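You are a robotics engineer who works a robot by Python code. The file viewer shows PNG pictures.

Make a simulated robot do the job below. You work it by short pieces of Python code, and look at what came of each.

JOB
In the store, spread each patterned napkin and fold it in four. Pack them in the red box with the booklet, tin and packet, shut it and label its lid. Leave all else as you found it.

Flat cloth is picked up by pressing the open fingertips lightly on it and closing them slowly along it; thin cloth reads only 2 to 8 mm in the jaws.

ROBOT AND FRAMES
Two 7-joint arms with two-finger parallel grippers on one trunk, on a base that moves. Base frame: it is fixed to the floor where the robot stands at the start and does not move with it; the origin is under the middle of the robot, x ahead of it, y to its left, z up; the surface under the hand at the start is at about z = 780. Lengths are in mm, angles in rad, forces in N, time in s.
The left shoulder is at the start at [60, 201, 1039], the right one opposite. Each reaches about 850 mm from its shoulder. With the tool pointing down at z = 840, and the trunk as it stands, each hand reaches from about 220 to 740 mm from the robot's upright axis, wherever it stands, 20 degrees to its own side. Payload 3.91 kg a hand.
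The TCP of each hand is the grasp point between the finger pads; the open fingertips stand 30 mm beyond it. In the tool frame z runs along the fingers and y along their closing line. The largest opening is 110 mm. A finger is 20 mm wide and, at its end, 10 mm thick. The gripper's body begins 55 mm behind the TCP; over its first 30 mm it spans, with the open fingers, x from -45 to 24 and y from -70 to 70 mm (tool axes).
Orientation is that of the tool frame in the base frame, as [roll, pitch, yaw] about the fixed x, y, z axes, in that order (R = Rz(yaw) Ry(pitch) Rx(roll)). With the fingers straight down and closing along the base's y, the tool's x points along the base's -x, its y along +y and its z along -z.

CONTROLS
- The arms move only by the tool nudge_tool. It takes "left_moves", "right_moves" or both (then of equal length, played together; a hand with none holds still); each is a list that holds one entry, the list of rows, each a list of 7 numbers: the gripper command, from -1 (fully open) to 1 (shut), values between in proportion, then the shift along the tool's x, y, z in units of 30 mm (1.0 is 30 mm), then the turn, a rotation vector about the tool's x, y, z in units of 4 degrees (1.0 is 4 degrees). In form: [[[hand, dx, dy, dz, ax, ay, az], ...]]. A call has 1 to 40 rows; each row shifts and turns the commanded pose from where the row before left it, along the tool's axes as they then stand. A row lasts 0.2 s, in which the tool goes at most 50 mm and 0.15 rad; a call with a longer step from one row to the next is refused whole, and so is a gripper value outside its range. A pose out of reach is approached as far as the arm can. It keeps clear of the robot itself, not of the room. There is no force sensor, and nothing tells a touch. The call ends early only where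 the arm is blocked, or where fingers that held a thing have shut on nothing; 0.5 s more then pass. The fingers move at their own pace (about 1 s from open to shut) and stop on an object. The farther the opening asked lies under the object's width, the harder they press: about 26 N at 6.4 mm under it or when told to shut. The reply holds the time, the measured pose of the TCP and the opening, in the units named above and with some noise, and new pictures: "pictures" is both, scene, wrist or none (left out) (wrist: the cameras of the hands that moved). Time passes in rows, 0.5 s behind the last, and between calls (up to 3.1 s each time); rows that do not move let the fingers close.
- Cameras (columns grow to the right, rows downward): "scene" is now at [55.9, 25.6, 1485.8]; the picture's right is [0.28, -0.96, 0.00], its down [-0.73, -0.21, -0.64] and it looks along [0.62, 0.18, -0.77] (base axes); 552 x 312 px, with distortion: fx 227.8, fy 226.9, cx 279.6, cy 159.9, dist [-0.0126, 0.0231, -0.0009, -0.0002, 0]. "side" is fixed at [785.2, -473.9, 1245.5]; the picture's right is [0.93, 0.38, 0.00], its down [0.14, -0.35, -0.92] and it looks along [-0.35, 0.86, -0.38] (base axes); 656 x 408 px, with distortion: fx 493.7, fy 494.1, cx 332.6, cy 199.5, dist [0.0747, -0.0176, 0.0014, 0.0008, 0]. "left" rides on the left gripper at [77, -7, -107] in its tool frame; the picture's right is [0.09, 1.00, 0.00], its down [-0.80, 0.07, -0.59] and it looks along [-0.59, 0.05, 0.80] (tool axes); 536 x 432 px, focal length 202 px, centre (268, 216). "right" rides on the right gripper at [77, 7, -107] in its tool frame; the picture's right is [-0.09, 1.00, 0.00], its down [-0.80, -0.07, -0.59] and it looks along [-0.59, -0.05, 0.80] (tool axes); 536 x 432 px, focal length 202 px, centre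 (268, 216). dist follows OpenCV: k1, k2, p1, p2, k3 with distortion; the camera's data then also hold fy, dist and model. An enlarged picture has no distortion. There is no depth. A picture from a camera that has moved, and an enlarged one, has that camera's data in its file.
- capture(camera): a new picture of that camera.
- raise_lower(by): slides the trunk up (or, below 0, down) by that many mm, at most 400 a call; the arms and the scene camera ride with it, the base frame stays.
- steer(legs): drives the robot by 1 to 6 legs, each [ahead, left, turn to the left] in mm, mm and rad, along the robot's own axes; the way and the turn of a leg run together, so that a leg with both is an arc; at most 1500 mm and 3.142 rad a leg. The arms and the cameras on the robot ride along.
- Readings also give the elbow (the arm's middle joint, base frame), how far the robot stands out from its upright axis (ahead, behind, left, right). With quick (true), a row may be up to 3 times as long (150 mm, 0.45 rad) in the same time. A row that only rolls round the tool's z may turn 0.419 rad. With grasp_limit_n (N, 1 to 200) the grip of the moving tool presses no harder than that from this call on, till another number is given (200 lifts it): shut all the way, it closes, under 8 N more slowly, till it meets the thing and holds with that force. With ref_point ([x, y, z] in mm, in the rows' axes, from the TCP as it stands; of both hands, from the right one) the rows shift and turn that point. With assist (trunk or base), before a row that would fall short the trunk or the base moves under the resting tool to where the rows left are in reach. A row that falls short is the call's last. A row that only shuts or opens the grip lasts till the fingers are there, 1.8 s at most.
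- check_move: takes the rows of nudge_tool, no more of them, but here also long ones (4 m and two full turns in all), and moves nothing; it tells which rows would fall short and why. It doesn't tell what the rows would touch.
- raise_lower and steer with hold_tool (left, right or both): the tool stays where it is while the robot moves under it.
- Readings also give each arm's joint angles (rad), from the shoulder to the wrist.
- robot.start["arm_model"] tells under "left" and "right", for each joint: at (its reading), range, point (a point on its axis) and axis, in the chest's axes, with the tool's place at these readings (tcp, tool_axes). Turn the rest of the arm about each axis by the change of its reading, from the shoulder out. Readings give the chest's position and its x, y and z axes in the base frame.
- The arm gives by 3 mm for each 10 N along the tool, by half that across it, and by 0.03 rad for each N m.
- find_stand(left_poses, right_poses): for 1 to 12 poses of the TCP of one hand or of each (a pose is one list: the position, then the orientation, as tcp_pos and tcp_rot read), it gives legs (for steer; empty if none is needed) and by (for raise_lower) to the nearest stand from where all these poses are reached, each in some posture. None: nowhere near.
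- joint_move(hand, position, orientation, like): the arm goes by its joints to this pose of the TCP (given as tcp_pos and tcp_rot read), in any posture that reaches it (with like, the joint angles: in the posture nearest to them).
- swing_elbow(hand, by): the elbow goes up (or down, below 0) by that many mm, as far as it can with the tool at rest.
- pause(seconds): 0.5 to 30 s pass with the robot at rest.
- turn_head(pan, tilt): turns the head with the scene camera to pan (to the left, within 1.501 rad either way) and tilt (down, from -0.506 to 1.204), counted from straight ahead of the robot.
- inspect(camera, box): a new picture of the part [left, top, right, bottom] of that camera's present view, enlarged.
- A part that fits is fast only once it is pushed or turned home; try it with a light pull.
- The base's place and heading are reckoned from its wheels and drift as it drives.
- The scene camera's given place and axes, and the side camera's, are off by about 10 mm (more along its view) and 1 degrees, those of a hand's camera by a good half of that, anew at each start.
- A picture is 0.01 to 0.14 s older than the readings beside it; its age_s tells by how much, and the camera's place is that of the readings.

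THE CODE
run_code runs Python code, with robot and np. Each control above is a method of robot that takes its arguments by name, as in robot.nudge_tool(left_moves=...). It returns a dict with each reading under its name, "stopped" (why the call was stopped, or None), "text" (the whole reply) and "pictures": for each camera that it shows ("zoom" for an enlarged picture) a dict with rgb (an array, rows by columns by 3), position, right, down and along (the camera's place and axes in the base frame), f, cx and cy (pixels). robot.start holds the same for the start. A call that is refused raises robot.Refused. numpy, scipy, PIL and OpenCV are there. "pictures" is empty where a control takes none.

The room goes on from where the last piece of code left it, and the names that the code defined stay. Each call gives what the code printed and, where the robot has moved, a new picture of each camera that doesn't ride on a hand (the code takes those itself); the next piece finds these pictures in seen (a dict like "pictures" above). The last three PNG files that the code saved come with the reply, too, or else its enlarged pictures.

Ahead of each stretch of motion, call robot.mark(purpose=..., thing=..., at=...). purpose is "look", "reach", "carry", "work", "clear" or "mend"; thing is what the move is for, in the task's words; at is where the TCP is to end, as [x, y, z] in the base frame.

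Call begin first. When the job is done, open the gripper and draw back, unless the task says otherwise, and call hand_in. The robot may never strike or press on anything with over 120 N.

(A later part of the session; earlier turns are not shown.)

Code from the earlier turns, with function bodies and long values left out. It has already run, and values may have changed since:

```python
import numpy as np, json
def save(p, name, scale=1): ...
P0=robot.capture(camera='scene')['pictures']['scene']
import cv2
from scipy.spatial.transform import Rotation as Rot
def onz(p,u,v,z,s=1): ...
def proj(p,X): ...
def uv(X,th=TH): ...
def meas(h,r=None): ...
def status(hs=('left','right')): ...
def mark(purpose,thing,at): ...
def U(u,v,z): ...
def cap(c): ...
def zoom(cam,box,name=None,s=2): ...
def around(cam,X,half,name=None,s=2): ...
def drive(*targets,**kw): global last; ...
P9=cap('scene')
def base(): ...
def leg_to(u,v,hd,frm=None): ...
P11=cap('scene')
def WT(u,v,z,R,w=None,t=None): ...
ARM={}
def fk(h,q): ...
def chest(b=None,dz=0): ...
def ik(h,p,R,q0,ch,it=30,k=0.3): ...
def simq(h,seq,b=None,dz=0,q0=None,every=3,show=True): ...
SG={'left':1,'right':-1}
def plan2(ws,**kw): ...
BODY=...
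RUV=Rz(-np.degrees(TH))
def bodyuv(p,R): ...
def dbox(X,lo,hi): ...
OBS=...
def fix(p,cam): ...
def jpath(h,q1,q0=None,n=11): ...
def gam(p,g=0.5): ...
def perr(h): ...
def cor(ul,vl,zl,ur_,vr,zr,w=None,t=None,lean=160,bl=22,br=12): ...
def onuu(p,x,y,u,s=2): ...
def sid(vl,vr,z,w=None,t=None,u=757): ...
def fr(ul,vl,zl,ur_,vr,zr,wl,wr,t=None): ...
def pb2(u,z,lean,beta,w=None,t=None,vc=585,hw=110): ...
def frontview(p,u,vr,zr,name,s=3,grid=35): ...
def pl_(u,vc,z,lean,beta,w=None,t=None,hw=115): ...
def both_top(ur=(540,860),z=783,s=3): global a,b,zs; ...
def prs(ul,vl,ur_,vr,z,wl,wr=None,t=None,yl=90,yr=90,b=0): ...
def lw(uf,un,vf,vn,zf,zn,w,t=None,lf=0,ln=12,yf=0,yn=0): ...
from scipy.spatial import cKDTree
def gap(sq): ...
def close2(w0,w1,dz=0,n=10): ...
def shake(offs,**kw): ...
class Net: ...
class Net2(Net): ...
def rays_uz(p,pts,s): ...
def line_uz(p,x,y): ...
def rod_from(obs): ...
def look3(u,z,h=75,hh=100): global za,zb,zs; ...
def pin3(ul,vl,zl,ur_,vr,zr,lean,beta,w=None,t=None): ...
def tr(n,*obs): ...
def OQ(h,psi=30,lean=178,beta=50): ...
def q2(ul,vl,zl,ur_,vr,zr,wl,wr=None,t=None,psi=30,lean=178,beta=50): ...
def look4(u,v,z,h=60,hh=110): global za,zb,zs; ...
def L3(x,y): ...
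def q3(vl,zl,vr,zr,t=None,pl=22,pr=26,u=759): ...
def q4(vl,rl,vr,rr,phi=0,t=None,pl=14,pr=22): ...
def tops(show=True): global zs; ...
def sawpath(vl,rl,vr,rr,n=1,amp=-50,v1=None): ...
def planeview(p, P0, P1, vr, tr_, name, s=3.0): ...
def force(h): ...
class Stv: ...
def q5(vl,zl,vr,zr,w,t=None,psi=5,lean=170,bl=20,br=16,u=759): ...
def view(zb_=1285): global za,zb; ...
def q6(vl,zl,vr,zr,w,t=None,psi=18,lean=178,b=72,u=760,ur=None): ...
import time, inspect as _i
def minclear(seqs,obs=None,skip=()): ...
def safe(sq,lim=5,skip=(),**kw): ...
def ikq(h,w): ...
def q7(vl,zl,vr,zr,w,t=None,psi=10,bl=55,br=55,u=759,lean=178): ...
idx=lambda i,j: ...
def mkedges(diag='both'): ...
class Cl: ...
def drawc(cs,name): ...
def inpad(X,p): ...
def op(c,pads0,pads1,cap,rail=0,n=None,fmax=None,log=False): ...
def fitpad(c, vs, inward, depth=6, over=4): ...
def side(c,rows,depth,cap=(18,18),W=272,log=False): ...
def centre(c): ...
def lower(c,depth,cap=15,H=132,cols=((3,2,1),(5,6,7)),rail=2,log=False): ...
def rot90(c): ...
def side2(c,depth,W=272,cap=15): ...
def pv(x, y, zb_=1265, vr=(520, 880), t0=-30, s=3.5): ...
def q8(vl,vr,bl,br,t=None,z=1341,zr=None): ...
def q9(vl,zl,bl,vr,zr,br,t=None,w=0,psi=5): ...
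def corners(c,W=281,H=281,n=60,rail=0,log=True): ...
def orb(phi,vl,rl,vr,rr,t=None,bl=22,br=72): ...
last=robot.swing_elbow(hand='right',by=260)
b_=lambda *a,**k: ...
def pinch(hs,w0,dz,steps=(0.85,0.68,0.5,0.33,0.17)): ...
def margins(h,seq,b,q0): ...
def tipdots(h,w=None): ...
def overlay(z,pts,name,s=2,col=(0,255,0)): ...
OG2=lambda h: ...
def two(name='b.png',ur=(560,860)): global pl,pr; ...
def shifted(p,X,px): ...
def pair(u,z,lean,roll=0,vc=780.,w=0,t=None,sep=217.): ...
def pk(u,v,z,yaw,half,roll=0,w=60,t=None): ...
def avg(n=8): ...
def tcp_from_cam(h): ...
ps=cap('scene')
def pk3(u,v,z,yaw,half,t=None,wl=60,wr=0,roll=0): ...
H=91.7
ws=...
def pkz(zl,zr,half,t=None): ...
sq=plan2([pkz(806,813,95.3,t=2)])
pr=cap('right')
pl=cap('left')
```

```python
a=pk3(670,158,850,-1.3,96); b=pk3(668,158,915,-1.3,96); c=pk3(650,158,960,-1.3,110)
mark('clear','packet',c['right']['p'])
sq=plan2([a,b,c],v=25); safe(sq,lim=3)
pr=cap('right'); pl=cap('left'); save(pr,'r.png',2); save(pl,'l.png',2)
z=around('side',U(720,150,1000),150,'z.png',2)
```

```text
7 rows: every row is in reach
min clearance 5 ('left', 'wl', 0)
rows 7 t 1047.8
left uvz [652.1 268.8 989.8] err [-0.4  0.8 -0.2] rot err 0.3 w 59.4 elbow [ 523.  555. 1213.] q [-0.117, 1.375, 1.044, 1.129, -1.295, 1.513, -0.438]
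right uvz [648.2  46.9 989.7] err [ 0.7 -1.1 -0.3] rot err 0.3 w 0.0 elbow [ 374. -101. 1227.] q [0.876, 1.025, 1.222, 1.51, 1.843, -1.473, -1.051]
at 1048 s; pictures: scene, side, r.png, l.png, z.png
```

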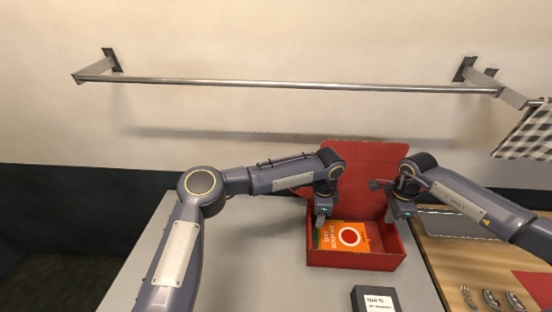

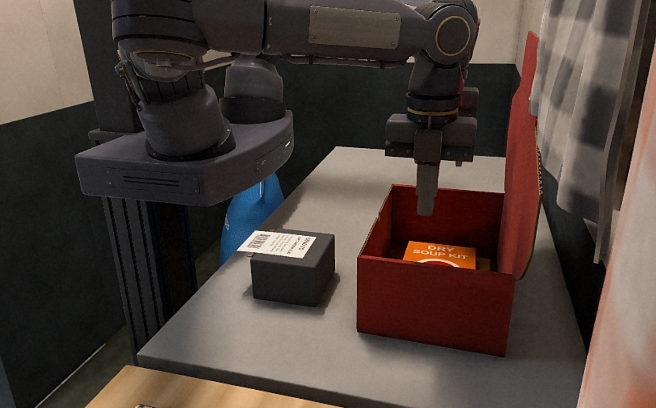

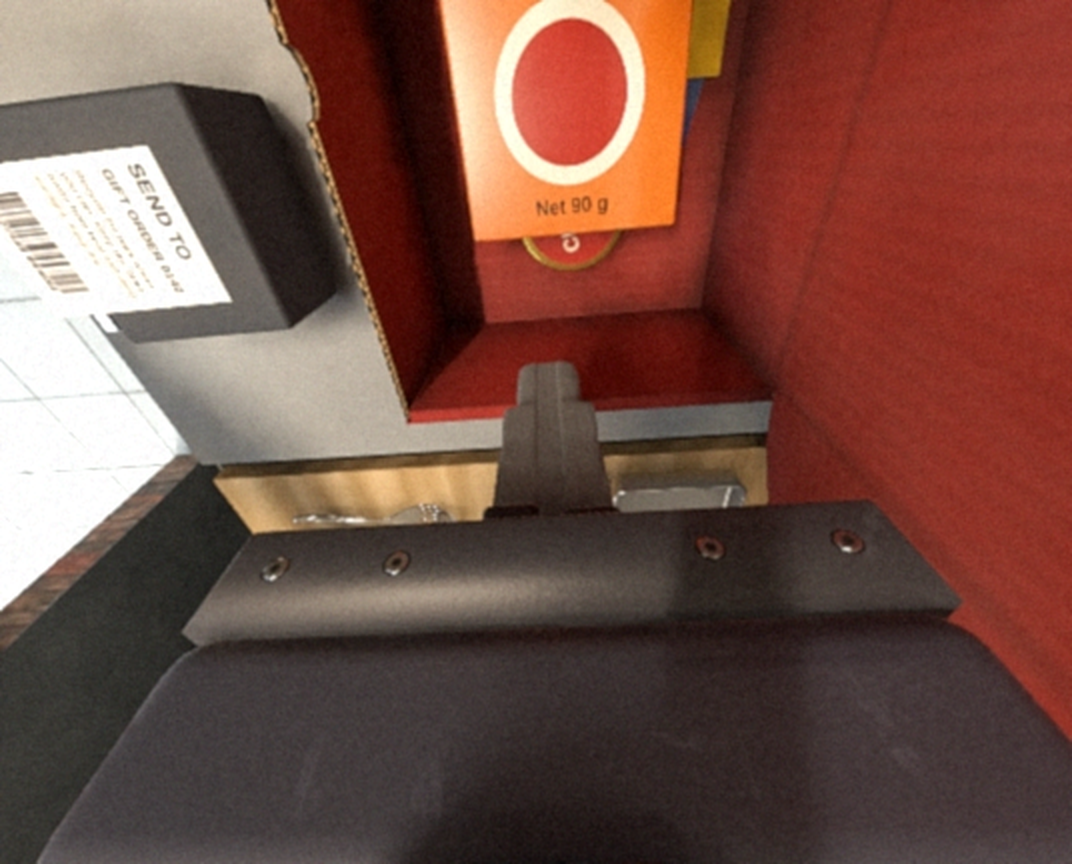

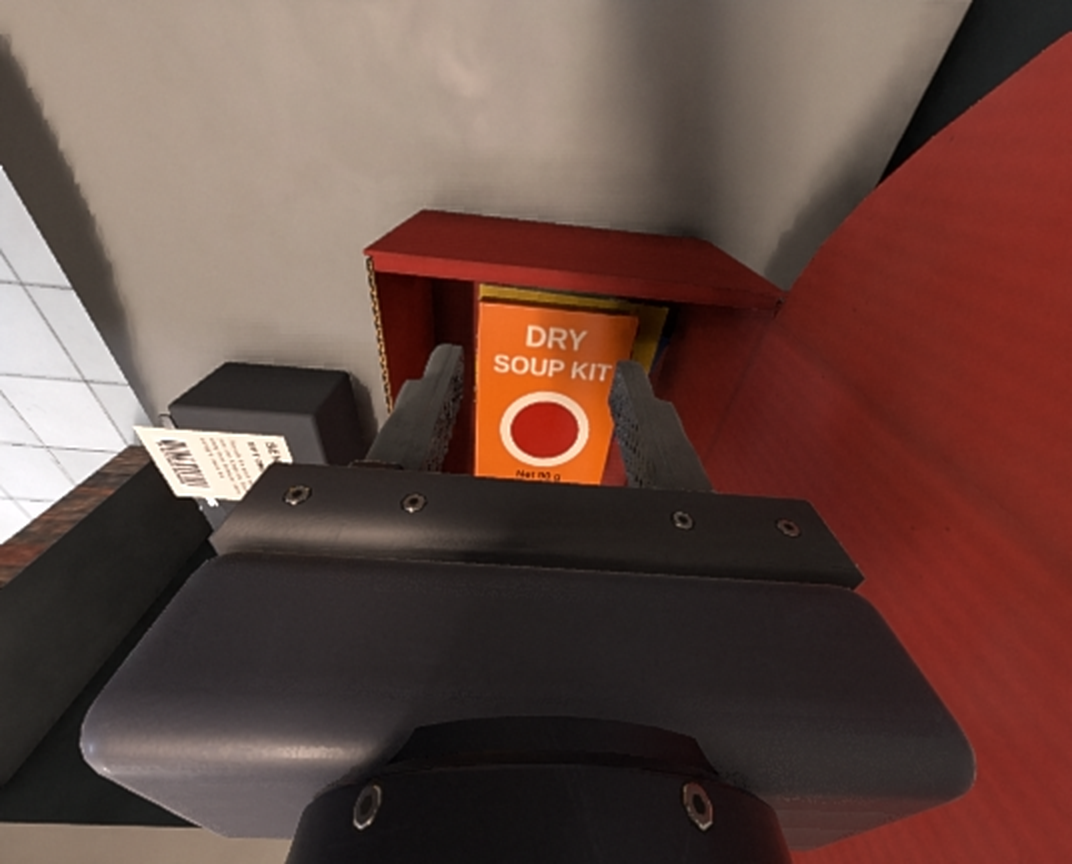

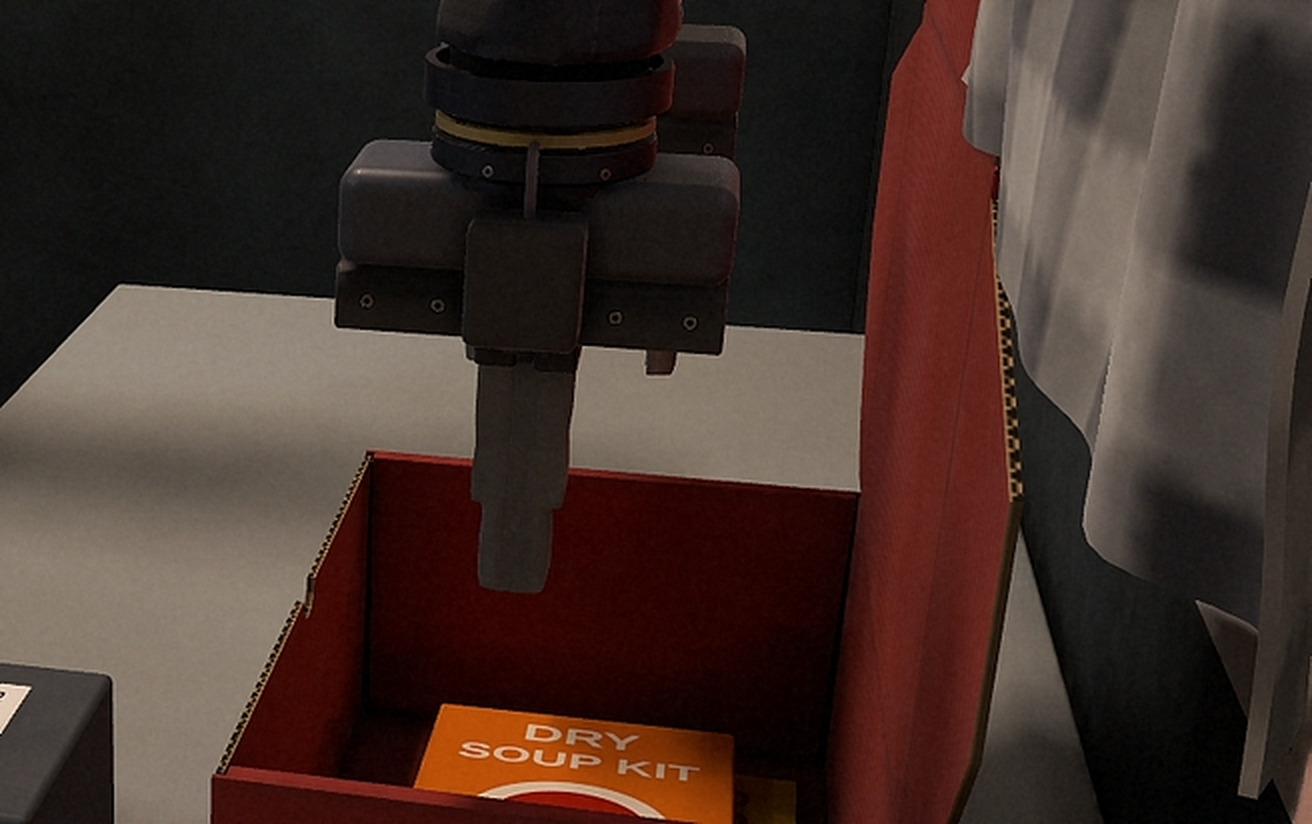

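```python
zs=around('scene',U(770,140,1020),90,'zs.png',2)
print(base())
```

```text
[131.1 372.7  -0.6]
at 1048 s; pictures: zs.png
```

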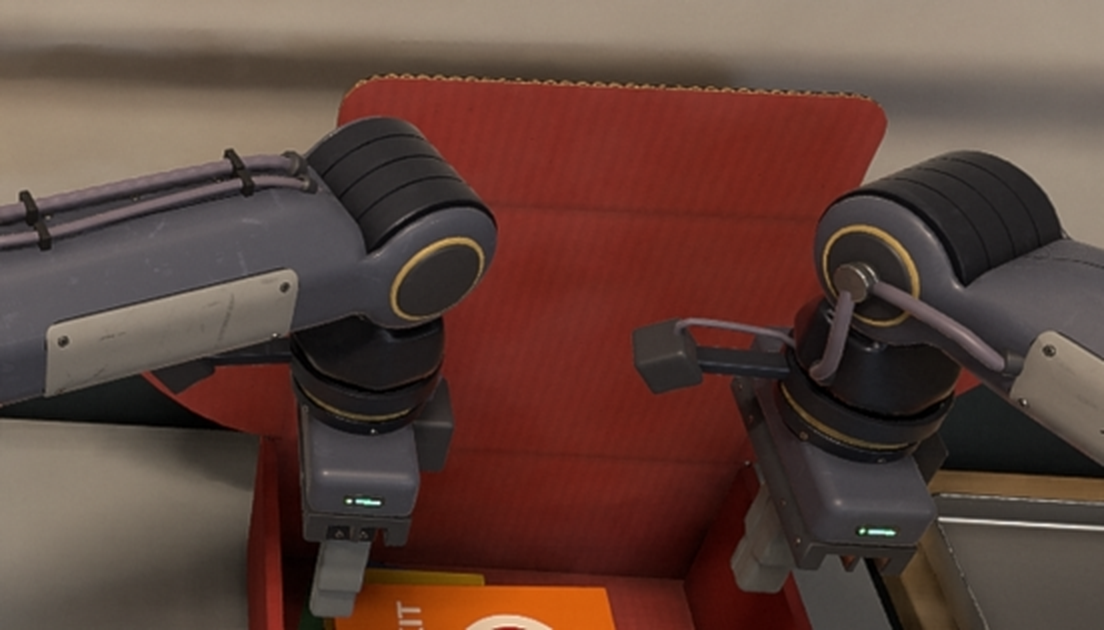

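```python
planeview(ps,(772,1200),(767,900),(-130,430),(0,320),'pv.png',2.2)
pics=[(k,v) for k,v in list(globals().items()) if isinstance(v,dict) and 'rgb' in v]
for k,v in pics:
    try:
        q=proj(v,np.array([U(770,399,1060),U(770,-105,1060),U(770,150,1183)])); Hh,Ww=np.array(v['rgb']).shape[:2]
        ins=[(0<a<Ww and 0<b<Hh) for a,b in q]
        if any(ins): print(k,(Ww,Hh),round(v['f']),uv(v['position']).round(),ins)
    except Exception as e: pass
```

```text
P0 (552, 312) 228 [  58.   19. 1486.] [np.True_, np.True_, np.True_]
S0 (656, 408) 494 [ 727. -560. 1246.] [np.True_, np.True_, np.True_]
P1 (552, 312) 228 [  38.  -72. 1511.] [np.False_, np.True_, np.False_]
z (656, 412) 1096 [ 727. -560. 1246.] [np.True_, np.True_, np.False_]
P2 (552, 312) 228 [  59.   68. 1537.] [np.True_, np.True_, np.True_]
Zs1 (656, 412) 1026 [ 727. -560. 1246.] [np.False_, np.True_, np.False_]
Zs3 (656, 412) 734 [ 727. -560. 1246.] [np.True_, np.True_, np.True_]
P5 (552, 312) 228 [  40. -609. 1479.] [np.False_, np.True_, np.False_]
P6 (552, 312) 228 [  66. -597. 1530.] [np.False_, np.True_, np.True_]
P7 (552, 312) 228 [ -32. -495. 1512.] [np.True_, np.False_, np.True_]
P9 (552, 312) 228 [-563. -213. 1543.] [np.False_, np.False_, np.True_]
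P11 (552, 312) 228 [ -68.  344. 1507.] [np.True_, np.True_, np.True_]
P12 (552, 312) 228 [  77.  305. 1507.] [np.True_, np.True_, np.True_]
P13 (552, 312) 228 [  77.  305. 1507.] [np.True_, np.True_, np.True_]
P14 (552, 312) 228 [  78.  305. 1507.] [np.True_, np.True_, np.True_]
P15 (552, 312) 228 [ 160.  593. 1490.] [np.True_, np.True_, np.True_]
Z21 (656, 412) 1372 [ 727. -560. 1246.] [np.True_, np.False_, np.True_]
Pc (552, 312) 228 [ 178.  598. 1478.] [np.True_, np.True_, np.True_]
ps (552, 312) 228 [ 218.  381. 1588.] [np.True_, np.True_, np.True_]
pr (536, 432) 202 [ 653.  126. 1094.] [np.False_, np.True_, np.True_]
z3 (656, 412) 2342 [ 727. -560. 1246.] [np.False_, np.True_, np.False_]
zs (552, 315) 698 [ 219.  378. 1588.] [np.True_, np.True_, np.True_]
zd (656, 412) 2763 [ 727. -560. 1246.] [np.False_, np.False_, np.True_]
z1_ (656, 412) 1844 [ 727. -560. 1246.] [np.True_, np.False_, np.False_]
p0 (552, 312) 228 [  73.   25. 1472.] [np.True_, np.True_, np.True_]
at 1048 s; pictures: pv.png
```

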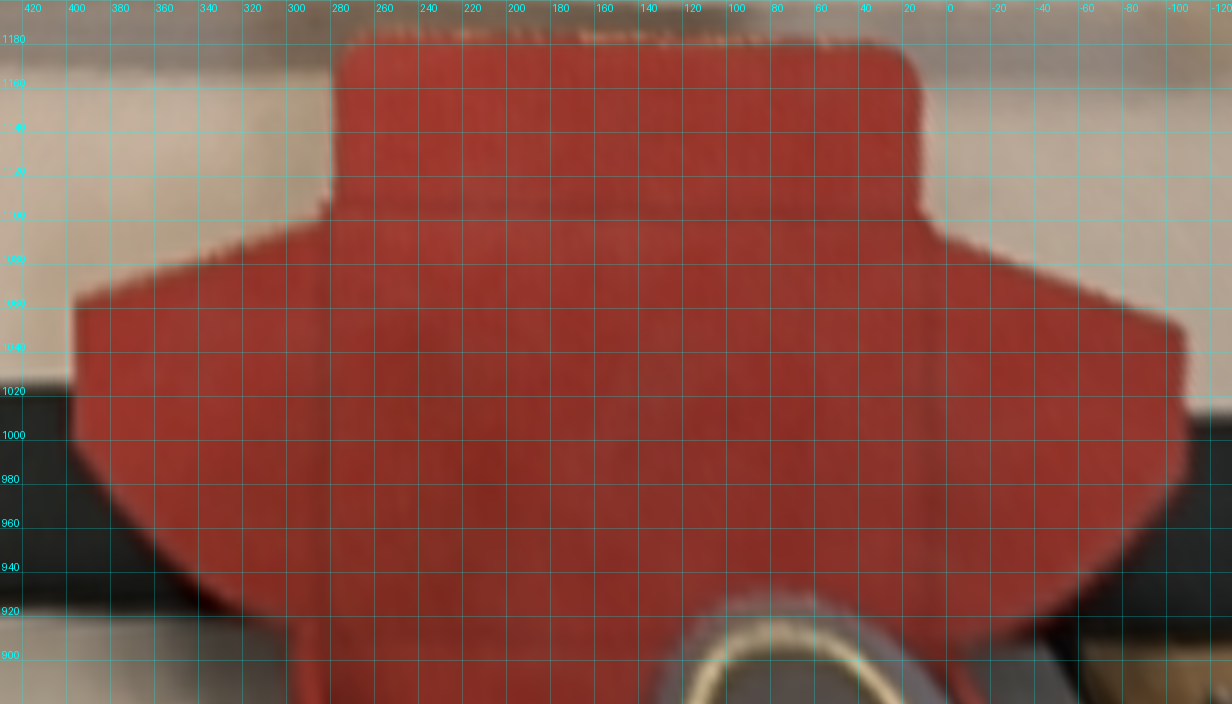

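```python
for n,(x,y) in dict(rodend=(1005,182),rail2=(1045,213),clothtop=(1075,205),clothbot=(985,312),clothbot2=(1100,322)).items():
    print(n,[onuu(ps,x,y,u_) for u_ in (740,759,780)])
print(last['stands out'], last.keys())
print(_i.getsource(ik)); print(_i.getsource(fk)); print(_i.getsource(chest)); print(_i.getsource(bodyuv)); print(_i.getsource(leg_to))
for h in ('left','right'):
    q=last[h+'_joint angles']; r=fk(h,np.array(q),chest(None,0)); print(h,[np.round(x,0) for x in r[2]] if len(r)>2 else r)
save(P11,'a.png',2); save(P0,'b.png',2); save(cap('side'),'c.png',2)
```

```text
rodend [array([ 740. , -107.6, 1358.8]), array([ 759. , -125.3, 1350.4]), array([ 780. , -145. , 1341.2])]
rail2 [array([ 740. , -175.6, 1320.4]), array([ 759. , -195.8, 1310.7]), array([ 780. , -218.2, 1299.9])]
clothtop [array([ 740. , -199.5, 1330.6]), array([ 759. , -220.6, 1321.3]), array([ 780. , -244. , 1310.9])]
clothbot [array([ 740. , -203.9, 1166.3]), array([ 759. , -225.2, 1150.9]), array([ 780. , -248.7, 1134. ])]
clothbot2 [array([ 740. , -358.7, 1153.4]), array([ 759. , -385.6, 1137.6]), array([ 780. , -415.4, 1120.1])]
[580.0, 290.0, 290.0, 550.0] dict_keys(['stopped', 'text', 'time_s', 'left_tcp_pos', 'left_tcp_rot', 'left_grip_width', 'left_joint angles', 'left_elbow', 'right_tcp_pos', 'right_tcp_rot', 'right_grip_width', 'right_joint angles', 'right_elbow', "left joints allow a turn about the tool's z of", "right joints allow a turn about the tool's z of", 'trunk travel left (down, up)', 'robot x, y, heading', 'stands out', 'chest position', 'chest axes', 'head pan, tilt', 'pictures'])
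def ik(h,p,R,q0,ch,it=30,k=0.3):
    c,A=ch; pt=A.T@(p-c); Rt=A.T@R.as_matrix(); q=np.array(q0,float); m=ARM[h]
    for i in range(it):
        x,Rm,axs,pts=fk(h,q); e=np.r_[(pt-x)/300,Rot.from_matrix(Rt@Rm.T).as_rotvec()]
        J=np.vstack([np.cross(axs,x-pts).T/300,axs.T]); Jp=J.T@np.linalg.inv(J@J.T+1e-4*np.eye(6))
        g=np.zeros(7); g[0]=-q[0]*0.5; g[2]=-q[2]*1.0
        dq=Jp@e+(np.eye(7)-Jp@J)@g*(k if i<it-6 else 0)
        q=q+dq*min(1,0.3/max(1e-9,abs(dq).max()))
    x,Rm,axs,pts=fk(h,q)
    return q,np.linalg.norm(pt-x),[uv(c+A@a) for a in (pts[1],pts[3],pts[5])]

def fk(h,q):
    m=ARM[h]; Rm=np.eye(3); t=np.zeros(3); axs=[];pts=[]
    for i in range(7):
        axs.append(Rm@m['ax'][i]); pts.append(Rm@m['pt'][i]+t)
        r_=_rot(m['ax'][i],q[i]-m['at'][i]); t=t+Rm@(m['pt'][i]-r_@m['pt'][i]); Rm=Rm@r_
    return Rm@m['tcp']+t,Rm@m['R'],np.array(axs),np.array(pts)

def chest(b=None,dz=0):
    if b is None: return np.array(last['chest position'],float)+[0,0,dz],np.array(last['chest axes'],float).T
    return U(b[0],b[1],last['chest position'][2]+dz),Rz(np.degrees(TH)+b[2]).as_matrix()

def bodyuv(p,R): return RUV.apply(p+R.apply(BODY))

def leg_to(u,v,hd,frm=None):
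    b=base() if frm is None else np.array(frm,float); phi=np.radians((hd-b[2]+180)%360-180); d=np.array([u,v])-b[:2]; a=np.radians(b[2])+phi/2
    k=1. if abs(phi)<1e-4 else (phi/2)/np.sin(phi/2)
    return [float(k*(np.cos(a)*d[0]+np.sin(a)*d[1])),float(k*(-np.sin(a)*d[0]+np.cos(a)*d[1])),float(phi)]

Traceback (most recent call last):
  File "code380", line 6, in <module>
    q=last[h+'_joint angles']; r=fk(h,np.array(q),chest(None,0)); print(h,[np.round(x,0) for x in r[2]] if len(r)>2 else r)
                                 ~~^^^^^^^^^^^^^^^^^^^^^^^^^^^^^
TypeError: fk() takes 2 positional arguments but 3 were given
at 1048 s; pictures: none, as the robot has not moved
```

```python
print(last['trunk travel left (down, up)'], last['chest position'])
for h in ('left','right'):
    x,Rm,axs,pts=fk(h,np.array(last[h+'_joint angles'])); print(h,np.round(np.linalg.norm(np.diff(pts,axis=0),axis=1)),np.round(np.linalg.norm(x-pts[5])),np.linalg.norm(pts[1]-pts[5]).round(), pts[1].round())
save(P11,'a.png',2); save(P9,'b.png',2); save(cap('side'),'c.png',2)
```

```text
[-582.0, 8.0] [92.7, 382.1, 1138.4]
left [161. 101. 237. 100. 212.  70.] 205.0 549.0 [ 58. 200.   1.]
right [161. 101. 237. 100. 212.  70.] 205.0 474.0 [  58. -202.    0.]
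at 1048 s; pictures: a.png, b.png, c.png
```

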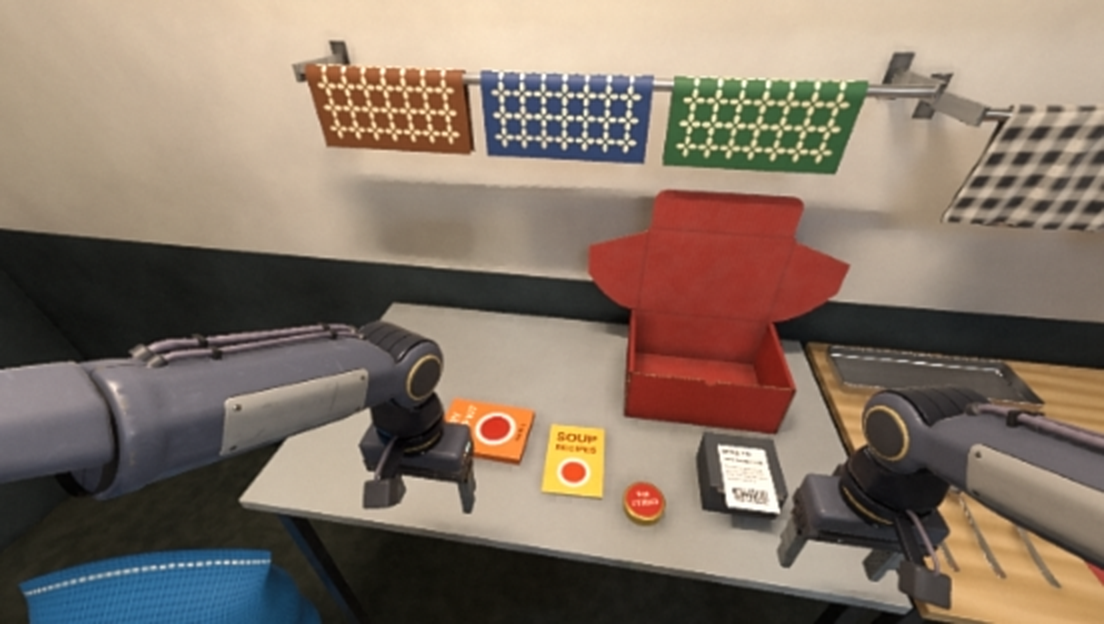

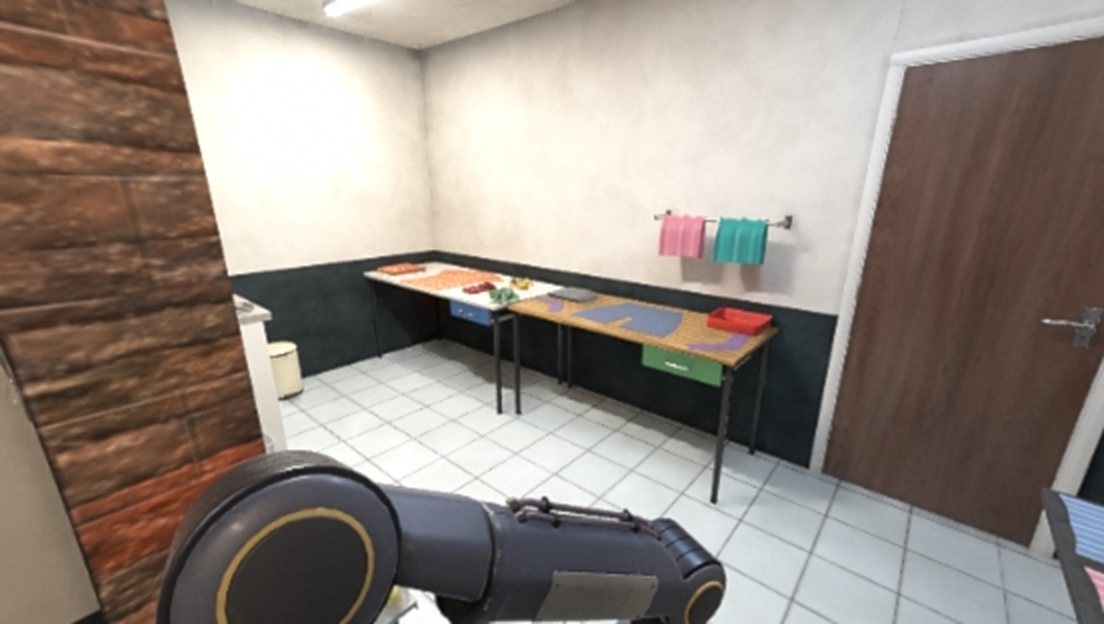

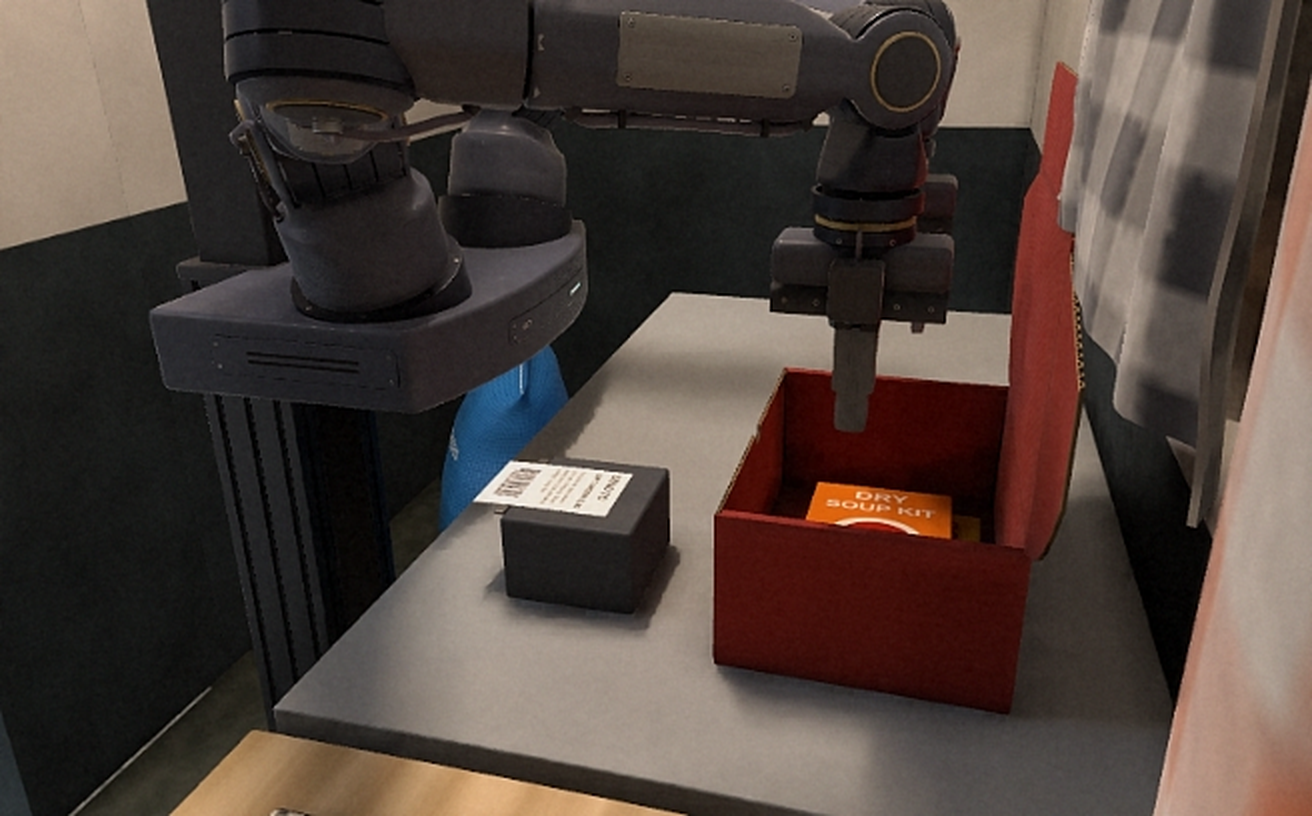

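```python
zl=zoom('left',[160,60,440,286],'zl.png',2); zr=zoom('right',[150,40,430,266],'zr.png',2)
for zz in (900,905,910):
    print(zz,'left outer',[uv(onz(pl,x,y,zz,2)).round(1) for x,y in ((364,250),(785,293))],'inner',[uv(onz(pl,x,y,zz,2)).round(1) for x,y in ((374,268),(775,310))])
    print(zz,'right inner',[uv(onz(pr,x,y,zz,2)).round(1) for x,y in ((412,410),(770,392))],'outer',[uv(onz(pr,x,y,zz,2)).round(1) for x,y in ((411,421),(772,399))])
```

```text
900 left outer [array([566.6, 296.6, 900. ]), array([772.3, 291.2, 900. ])] inner [array([569.9, 288.7, 900. ]), array([771. , 282.5, 900. ])]
900 right inner [array([565.6,   6.1, 900. ]), array([766.8,  -2.3, 900. ])] outer [array([562.8,  -1.4, 900. ]), array([768.9,  -7.1, 900. ])]
905 left outer [array([568.5, 297.8, 905. ]), array([769.2, 292.6, 905. ])] inner [array([571.8, 290.1, 905. ]), array([768. , 284.1, 905. ])]
905 right inner [array([567.9,   9.2, 905. ]), array([763.8,   1. , 905. ])] outer [array([565.1,   1.9, 905. ]), array([765.9,  -3.6, 905. ])]
910 left outer [array([570.5, 299.1, 910. ]), array([766.1, 294. , 910. ])] inner [array([573.7, 291.6, 910. ]), array([764.9, 285.7, 910. ])]
910 right inner [array([570.1,  12.3, 910. ]), array([760.9,   4.4, 910. ])] outer [array([567.4,   5.2, 910. ]), array([762.9,  -0.2, 910. ])]
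at 1048 s; pictures: zl.png, zr.png
```

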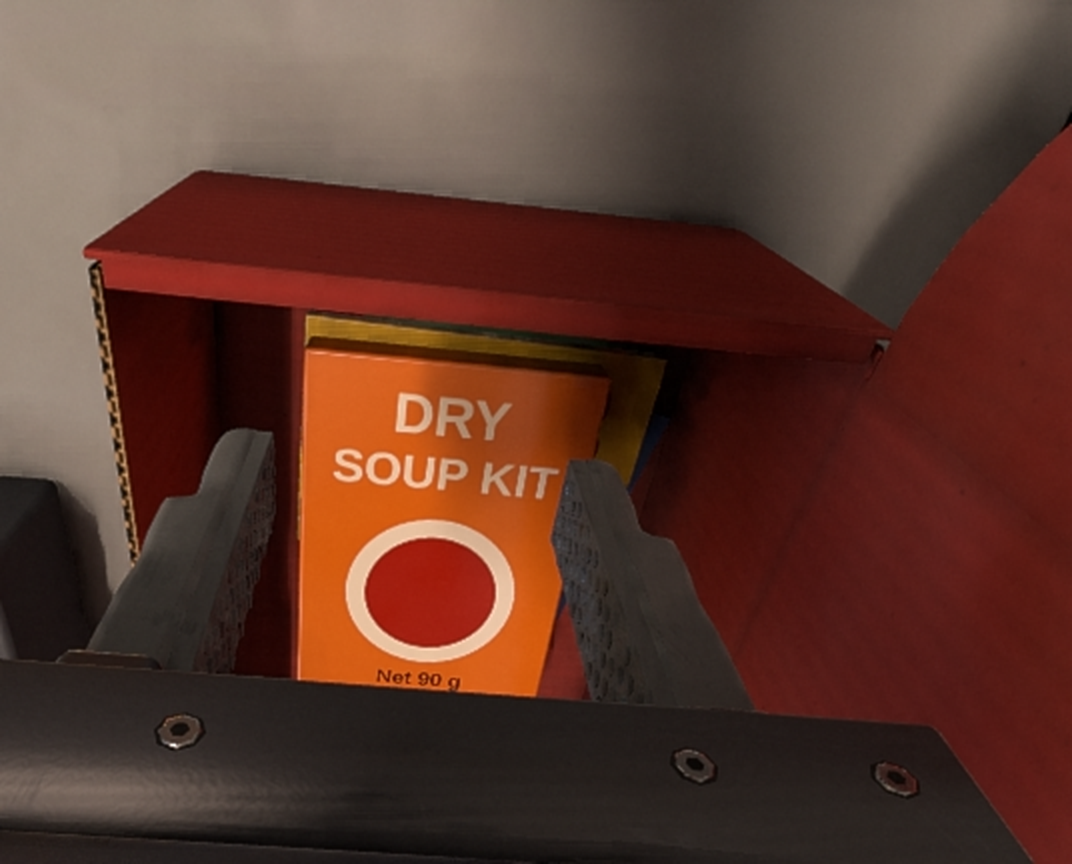

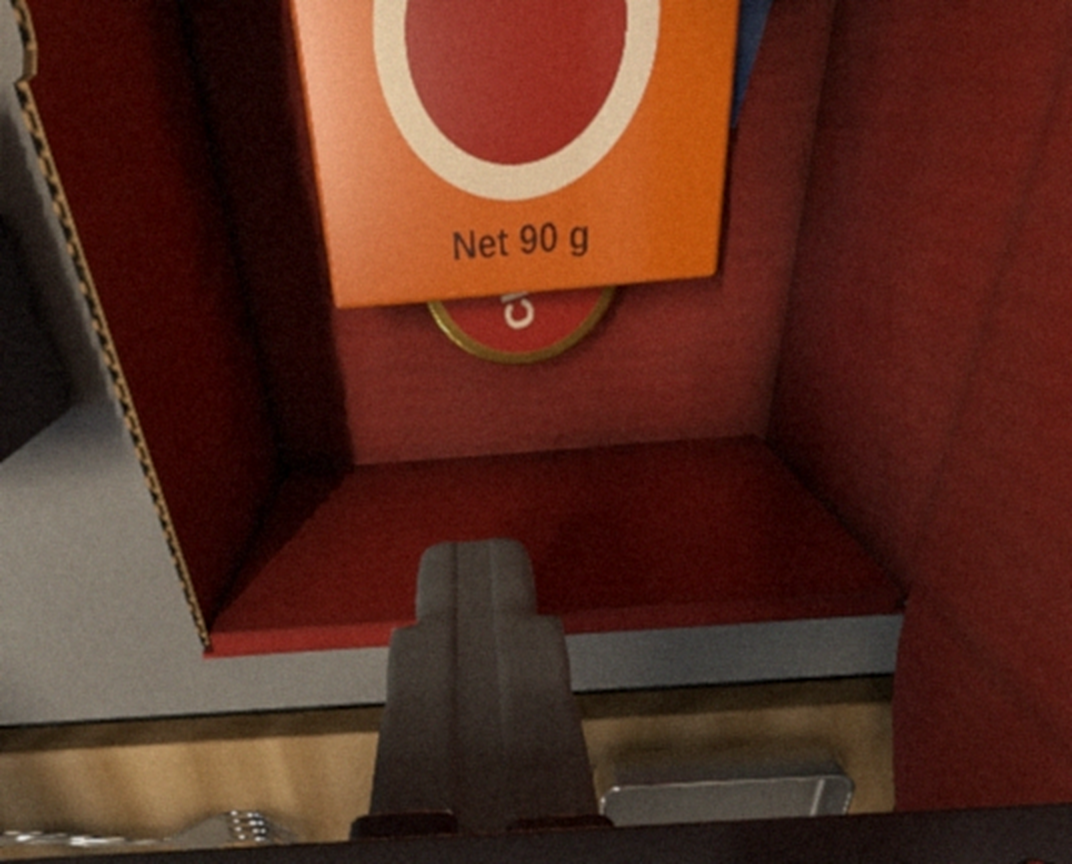

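```python
BX=dict(u=766.,v=143.5,z=905.,yaw=-1.6,hw=138.5,L=198.)
def bxax():
    a=np.radians(BX['yaw']); return np.array([BX['u'],BX['v'],BX['z']]),-np.array([np.cos(a),np.sin(a),0]),np.array([-np.sin(a),np.cos(a),0]),np.array([0,0,1.])
def lidax(th):
    o,f,l,up=bxax(); t=np.radians(th); return o,np.cos(t)*up+np.sin(t)*f,np.cos(t)*f-np.sin(t)*up,l
def wingax(h,th,ph):
    o,s,n,l=lidax(th); a=np.radians(ph); return o+SG[h]*BX['hw']*l,np.cos(a)*SG[h]*l+np.sin(a)*n,s
def Ruvz(x,z):
    x=x-z*(x@z); x=x/np.linalg.norm(x); return RUV.inv()*Rot.from_matrix(np.array([x,np.cross(z,x),z]).T)
BETA={'left':30.,'right':17.}; CAMS={'left':1,'right':-1}; DS={'left':(85.,133.),'right':(85.,133.)}
def wingpose(h,th,ph,w=None,t=None,back=0,thR=None,phR=None,off=(0,0,0)):
    c,d,s=wingax(h,th,ph); P=c+DS[h][0]*d+DS[h][1]*s
    c,d,s=wingax(h,th if thR is None else thR,ph if phR is None else phR); b=np.radians(BETA[h])
    z=-(np.sin(b)*d+np.cos(b)*s); x=CAMS[h]*(np.cos(b)*d-np.sin(b)*s); P=P-back*z+np.array(off)
    return WT(*P,Ruvz(x,z),w,t)
WING=np.array([(0,8),(15,10),(35,15),(55,26),(75,45),(95,68),(112,90),(112,151),(0,192)],float)
def lidpts(th,phl,phr,psi,step=5,parts=('lid','left','right','flap')):
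    o,s,n,l=lidax(th); X=[]
    if 'lid' in parts: X+=[o+a*s+b*l for a in np.arange(0,199,step) for b in np.arange(-138,139,step)]
    from matplotlib.path import Path as _P
    for h,ph in (('left',phl),('right',phr)):
        if h in parts:
            c,d,s=wingax(h,th,ph); g=np.array([(a,b) for a in np.arange(0,113,4) for b in np.arange(0,195,4)],float)
            k=[cv2.pointPolygonTest(WING.astype(np.float32),(float(a),float(b)),False)>=0 for a,b in g]; X+=list(c+g[k][:,:1]*d+g[k][:,1:]*s)
    if 'flap' in parts:
        e=np.cos(np.radians(psi))*s+np.sin(np.radians(psi))*n; X+=[o+BX['L']*s+a*e+b*l for a in np.arange(0,79,6) for b in np.arange(-133,134,7)]
    return np.array(X)
src=_i.getsource(lidpts).replace("    from matplotlib.path import Path as _P\n",""); exec(src)
print({h:ARM[h]['rng'].round(2).tolist() for h in ARM}); print(BODY.min(0),BODY.max(0),len(BODY))
OB2={k:OBS[k] for k in ('table','wall','front','wl','wr','back','disp')}
OB2['rod']=([748,-135,1342],[772,930,1375]); OB2['rbr']=([735,-215,1295],[912,-105,1375]); OB2['ging']=([725,-500,1120],[800,-195,1335])
stages=[(0,0,10,50),(0,0,10,0),(10,0,None,0),(11,30,None,0),(12,60,None,0),(13,93,None,0),(30,93,None,0),(47,92,None,0)]
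for h in ('left','right'):
    q=np.array(last[h+'_joint angles'])
    for th,ph,thR,bk in stages:
        w_=wingpose(h,th,ph,back=bk,thR=thR); X=bodyuv(w_['p'],w_['R'])
        dl=cKDTree(lidpts(th,ph,ph,0)).query(X)[0].min(); do={k:round(float(dbox(X,*b_))) for k,b_ in OB2.items() if dbox(X,*b_)<60}
        q,e,pts=ik(h,w_['p'],w_['R'],q,chest((100,265,-0.6)),it=80,k=0.02)
        print(h,th,ph,'tcp',uv(w_['p']).round(),'lid',round(dl),do,'q',q.round(2),'e',round(e),'elb',pts[1].round(),'wr',pts[2].round())
```

```text
{'left': [[-2.25, 2.25], [-1.47, 2.06], [-2.57, 2.57], [0.03, 2.65], [-2.86, 2.86], [-2.01, 2.01], [-3.0, 3.0]], 'right': [[-2.25, 2.25], [-1.47, 2.06], [-2.57, 2.57], [0.03, 2.65], [-2.86, 2.86], [-2.01, 2.01], [-3.0, 3.0]]}
[ -47.5  -70.  -250. ] [100.  70. -55.] 538
left 0 0 tcp [ 761.  407. 1106.] lid 107 {'rod': 0} q [ 0.3  1.   0.7  0.8 -0.4  1.3 -1.4] e 0 elb [ 433.  596. 1289.] wr [ 733.  511. 1281.]
left 0 0 tcp [ 768.  382. 1064.] lid 57 {'rod': 40} q [ 0.1  1.   0.3  0.9 -0.1  1.1 -1.6] e 0 elb [ 443.  557. 1300.] wr [ 740.  485. 1238.]
left 10 0 tcp [ 745.  383. 1062.] lid 57 {'rod': 45} q [ 0.1  0.9  0.2  1.   0.1  1.1 -1.6] e 0 elb [ 426.  550. 1329.] wr [ 717.  486. 1236.]
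left 11 30 tcp [ 693.  371. 1052.] lid 57 {} q [-0.   0.7  0.1  1.6  0.2  0.5 -1.3] e 0 elb [ 369.  550. 1391.] wr [ 611.  462. 1216.]
left 12 60 tcp [ 654.  335. 1043.] lid 57 {} q [-0.5  0.6 -0.3  1.9  0.3  0.  -0.7] e 0 elb [ 336.  471. 1427.] wr [ 531.  390. 1198.]
left 13 93 tcp [ 637.  280. 1037.] lid 57 {} q [-1.2  1.  -1.   1.9  0.8  0.1 -0.1] e 0 elb [ 266.  273. 1397.] wr [ 497.  279. 1187.]
left 30 93 tcp [604. 281. 993.] lid 57 {} q [-0.7  0.9 -0.2  2.1  0.8 -0.9 -0.3] e 0 elb [ 362.  362. 1390.] wr [ 426.  281. 1095.]
left 47 92 tcp [585. 284. 940.] lid 57 {'front': 40, 'wl': 39} q [-0.5  1.3 -0.   2.1  0.6 -1.5 -0.2] e 0 elb [ 441.  348. 1287.] wr [386. 286. 986.]
right 0 0 tcp [ 746. -103. 1113.] lid 68 {'rod': 8, 'rbr': 0, 'ging': 0} q [ 0.4  0.9  0.6  0.6  2.6 -1.5 -1.7] e 0 elb [ 402. -117. 1286.] wr [ 710. -162. 1306.]
right 0 0 tcp [ 755.  -89. 1066.] lid 30 {'rod': 25, 'rbr': 0, 'ging': 0} q [ 0.3  0.9  0.2  0.7  2.9 -1.4 -1.8] e 0 elb [ 413.  -95. 1292.] wr [ 719. -148. 1259.]
right 10 0 tcp [ 731.  -88. 1064.] lid 30 {'rod': 35, 'rbr': 0, 'ging': 4} q [ 0.3  0.8  0.1  0.9  3.1 -1.2 -1.9] e 0 elb [ 396.  -89. 1323.] wr [ 696. -147. 1257.]
right 11 30 tcp [ 683.  -74. 1055.] lid 29 {'ging': 49} q [ 0.3  0.6 -0.   1.4  3.2 -0.8 -1.4] e 0 elb [ 340.  -82. 1383.] wr [ 615. -124. 1241.]
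right 12 60 tcp [ 648.  -39. 1046.] lid 28 {} q [ 0.1  0.5 -0.2  1.7  3.1 -0.5 -0.8] e 0 elb [ 308.  -57. 1417.] wr [ 555.  -66. 1227.]
right 13 93 tcp [ 635.   14. 1041.] lid 23 {} q [-0.4  0.5 -0.5  1.9  2.9 -0.3  0.2] e 0 elb [ 309.   16. 1437.] wr [ 532.   20. 1219.]
right 30 93 tcp [600.  14. 998.] lid 23 {} q [-0.3  0.6 -0.5  2.2  3.1  0.4 -0. ] e 0 elb [ 329.   18. 1425.] wr [ 451.   22. 1138.]
right 47 92 tcp [580.  13. 947.] lid 24 {'front': 55, 'wr': 56} q [ 0.1  0.8 -0.2  2.3  3.   1.2 -0.1] e 0 elb [ 408.  -32. 1344.] wr [ 396.   21. 1037.]
at 1048 s; pictures: none, as the robot has not moved
```

```python
zg=around('scene',U(760,-190,1270),55,'zg.png',2)
save(P0,'a.png',2)
for nm in ('P0','P2','P11','P12','Pc','ps'):
    p=globals()[nm]; print(nm,uv(p['position']).round(),(proj(p,np.array([U(759,-196,1311),U(750,-215,1160)]))*2).round())
```

```text
P0 [  58.   19. 1486.] [[832.   0.]
 [798. 127.]]
P2 [  59.   68. 1537.] [[1220.  394.]
 [1182.  533.]]
P11 [ -68.  344. 1507.] [[981. 129.]
 [945. 223.]]
P12 [  77.  305. 1507.] [[1024.  159.]
 [ 975.  266.]]
Pc [ 178.  598. 1478.] [[1450.   12.]
 [1241.  178.]]
ps [ 218.  381. 1588.] [[1045.  212.]
 [ 985.  311.]]
at 1048 s; pictures: zg.png, a.png
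```

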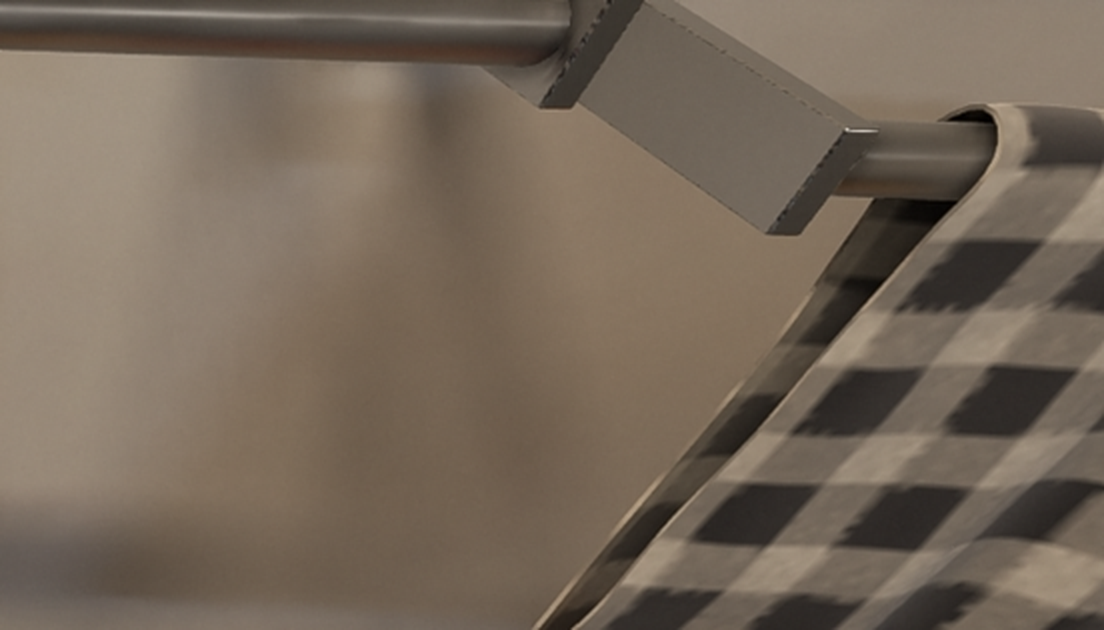

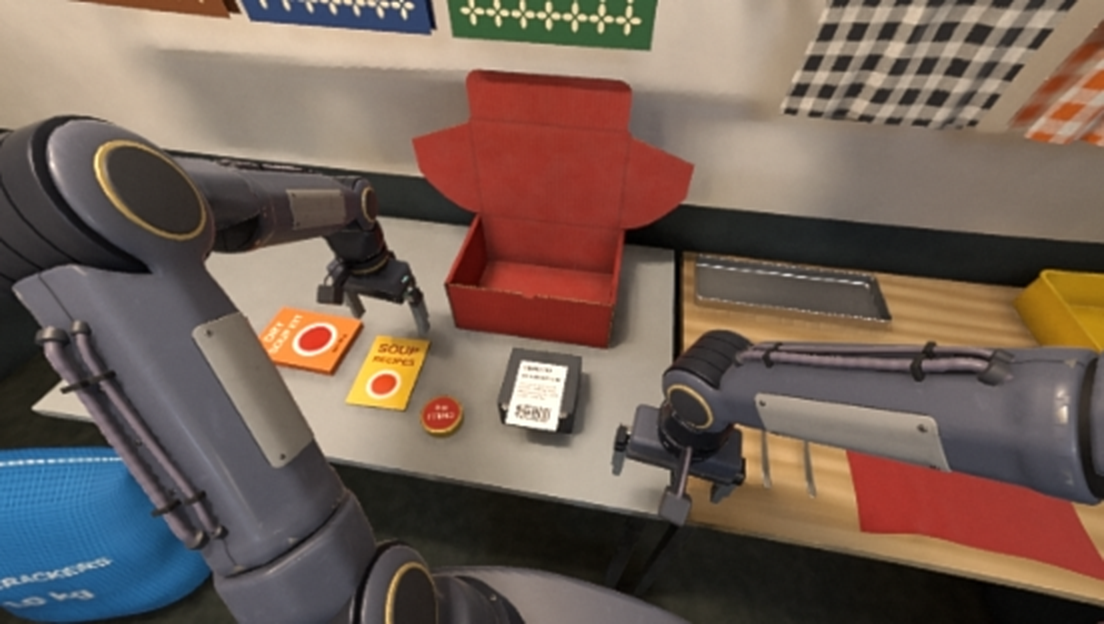

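```python
tr('cloth corner',(P0,781,113),(P11,943,220),(ps,985,312))
tr('bracket low end',(P11,979,126),(ps,1043,220))
tr('bracket top end',(P11,985,107),(ps,1058,199))
tr('left rail bracket low',(P11,933,103),(ps,998,195))
tr('R wing tip',(P0,693,165),(P11,850,264),(ps,868,350))
tr('L wing tip',(P0,413,139),(P11,589,245),(ps,565,336))
print([onuu(zg,x,y,u_) for x,y in ((770,234),) for u_ in (700,720,740)])
```

```text
cloth corner [ 711.2 -175.4 1189.3] [6.3, 7.3, 2.7]
bracket low end [ 724.2 -165.2 1321.9] [3.2, 3.2]
bracket top end [ 721.4 -158.3 1348.5] [2.0, 2.0]
left rail bracket low [ 714.1  -86.6 1355.8] [1.0, 1.0]
R wing tip [ 737.5  -81.3 1085.4] [7.1, 7.9, 2.5]
L wing tip [ 754.5  397.3 1078.7] [5.2, 6.0, 3.2]
[array([ 700. , -135.1, 1329.6]), array([ 720. , -156.4, 1318.8]), array([ 740. , -177.7, 1308.1])]
at 1048 s; pictures: none, as the robot has not moved
```

```python
OB2['rod']=([748,-128,1346],[772,930,1372]); OB2['lbr']=([738,-130,1336],[912,-110,1378]); OB2['rbr']=([735,-200,1298],[912,-178,1342]); OB2['ging']=([733,-500,1140],[800,-195,1335])
mark('reach','lid of the red box',U(610,-62,990))
drive((92,266,-0.6),hold_tool='left')
status()
pr=cap('right'); pl=cap('left'); save(pr,'r.png',2); save(pl,'l.png',2)
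```

```text
stopped None base [ 97.5 265.6  -0.7] t 1050.7 [620.0, 290.0, 340.0, 550.0]
left uvz [653.3 269.4 989.2] err [0. 0. 0.] rot err 0.0 w 59.4 elbow [ 478.  530. 1214.] q [0.115, 1.286, 1.059, 1.208, -1.3, 1.51, -0.607]
right uvz [609.6 -58.9 989.1] err [0. 0. 0.] rot err 0.0 w 0.0 elbow [ 336. -208. 1227.] q [0.878, 1.025, 1.223, 1.511, 1.845, -1.473, -1.049]
at 1051 s; pictures: scene, side, r.png, l.png
```

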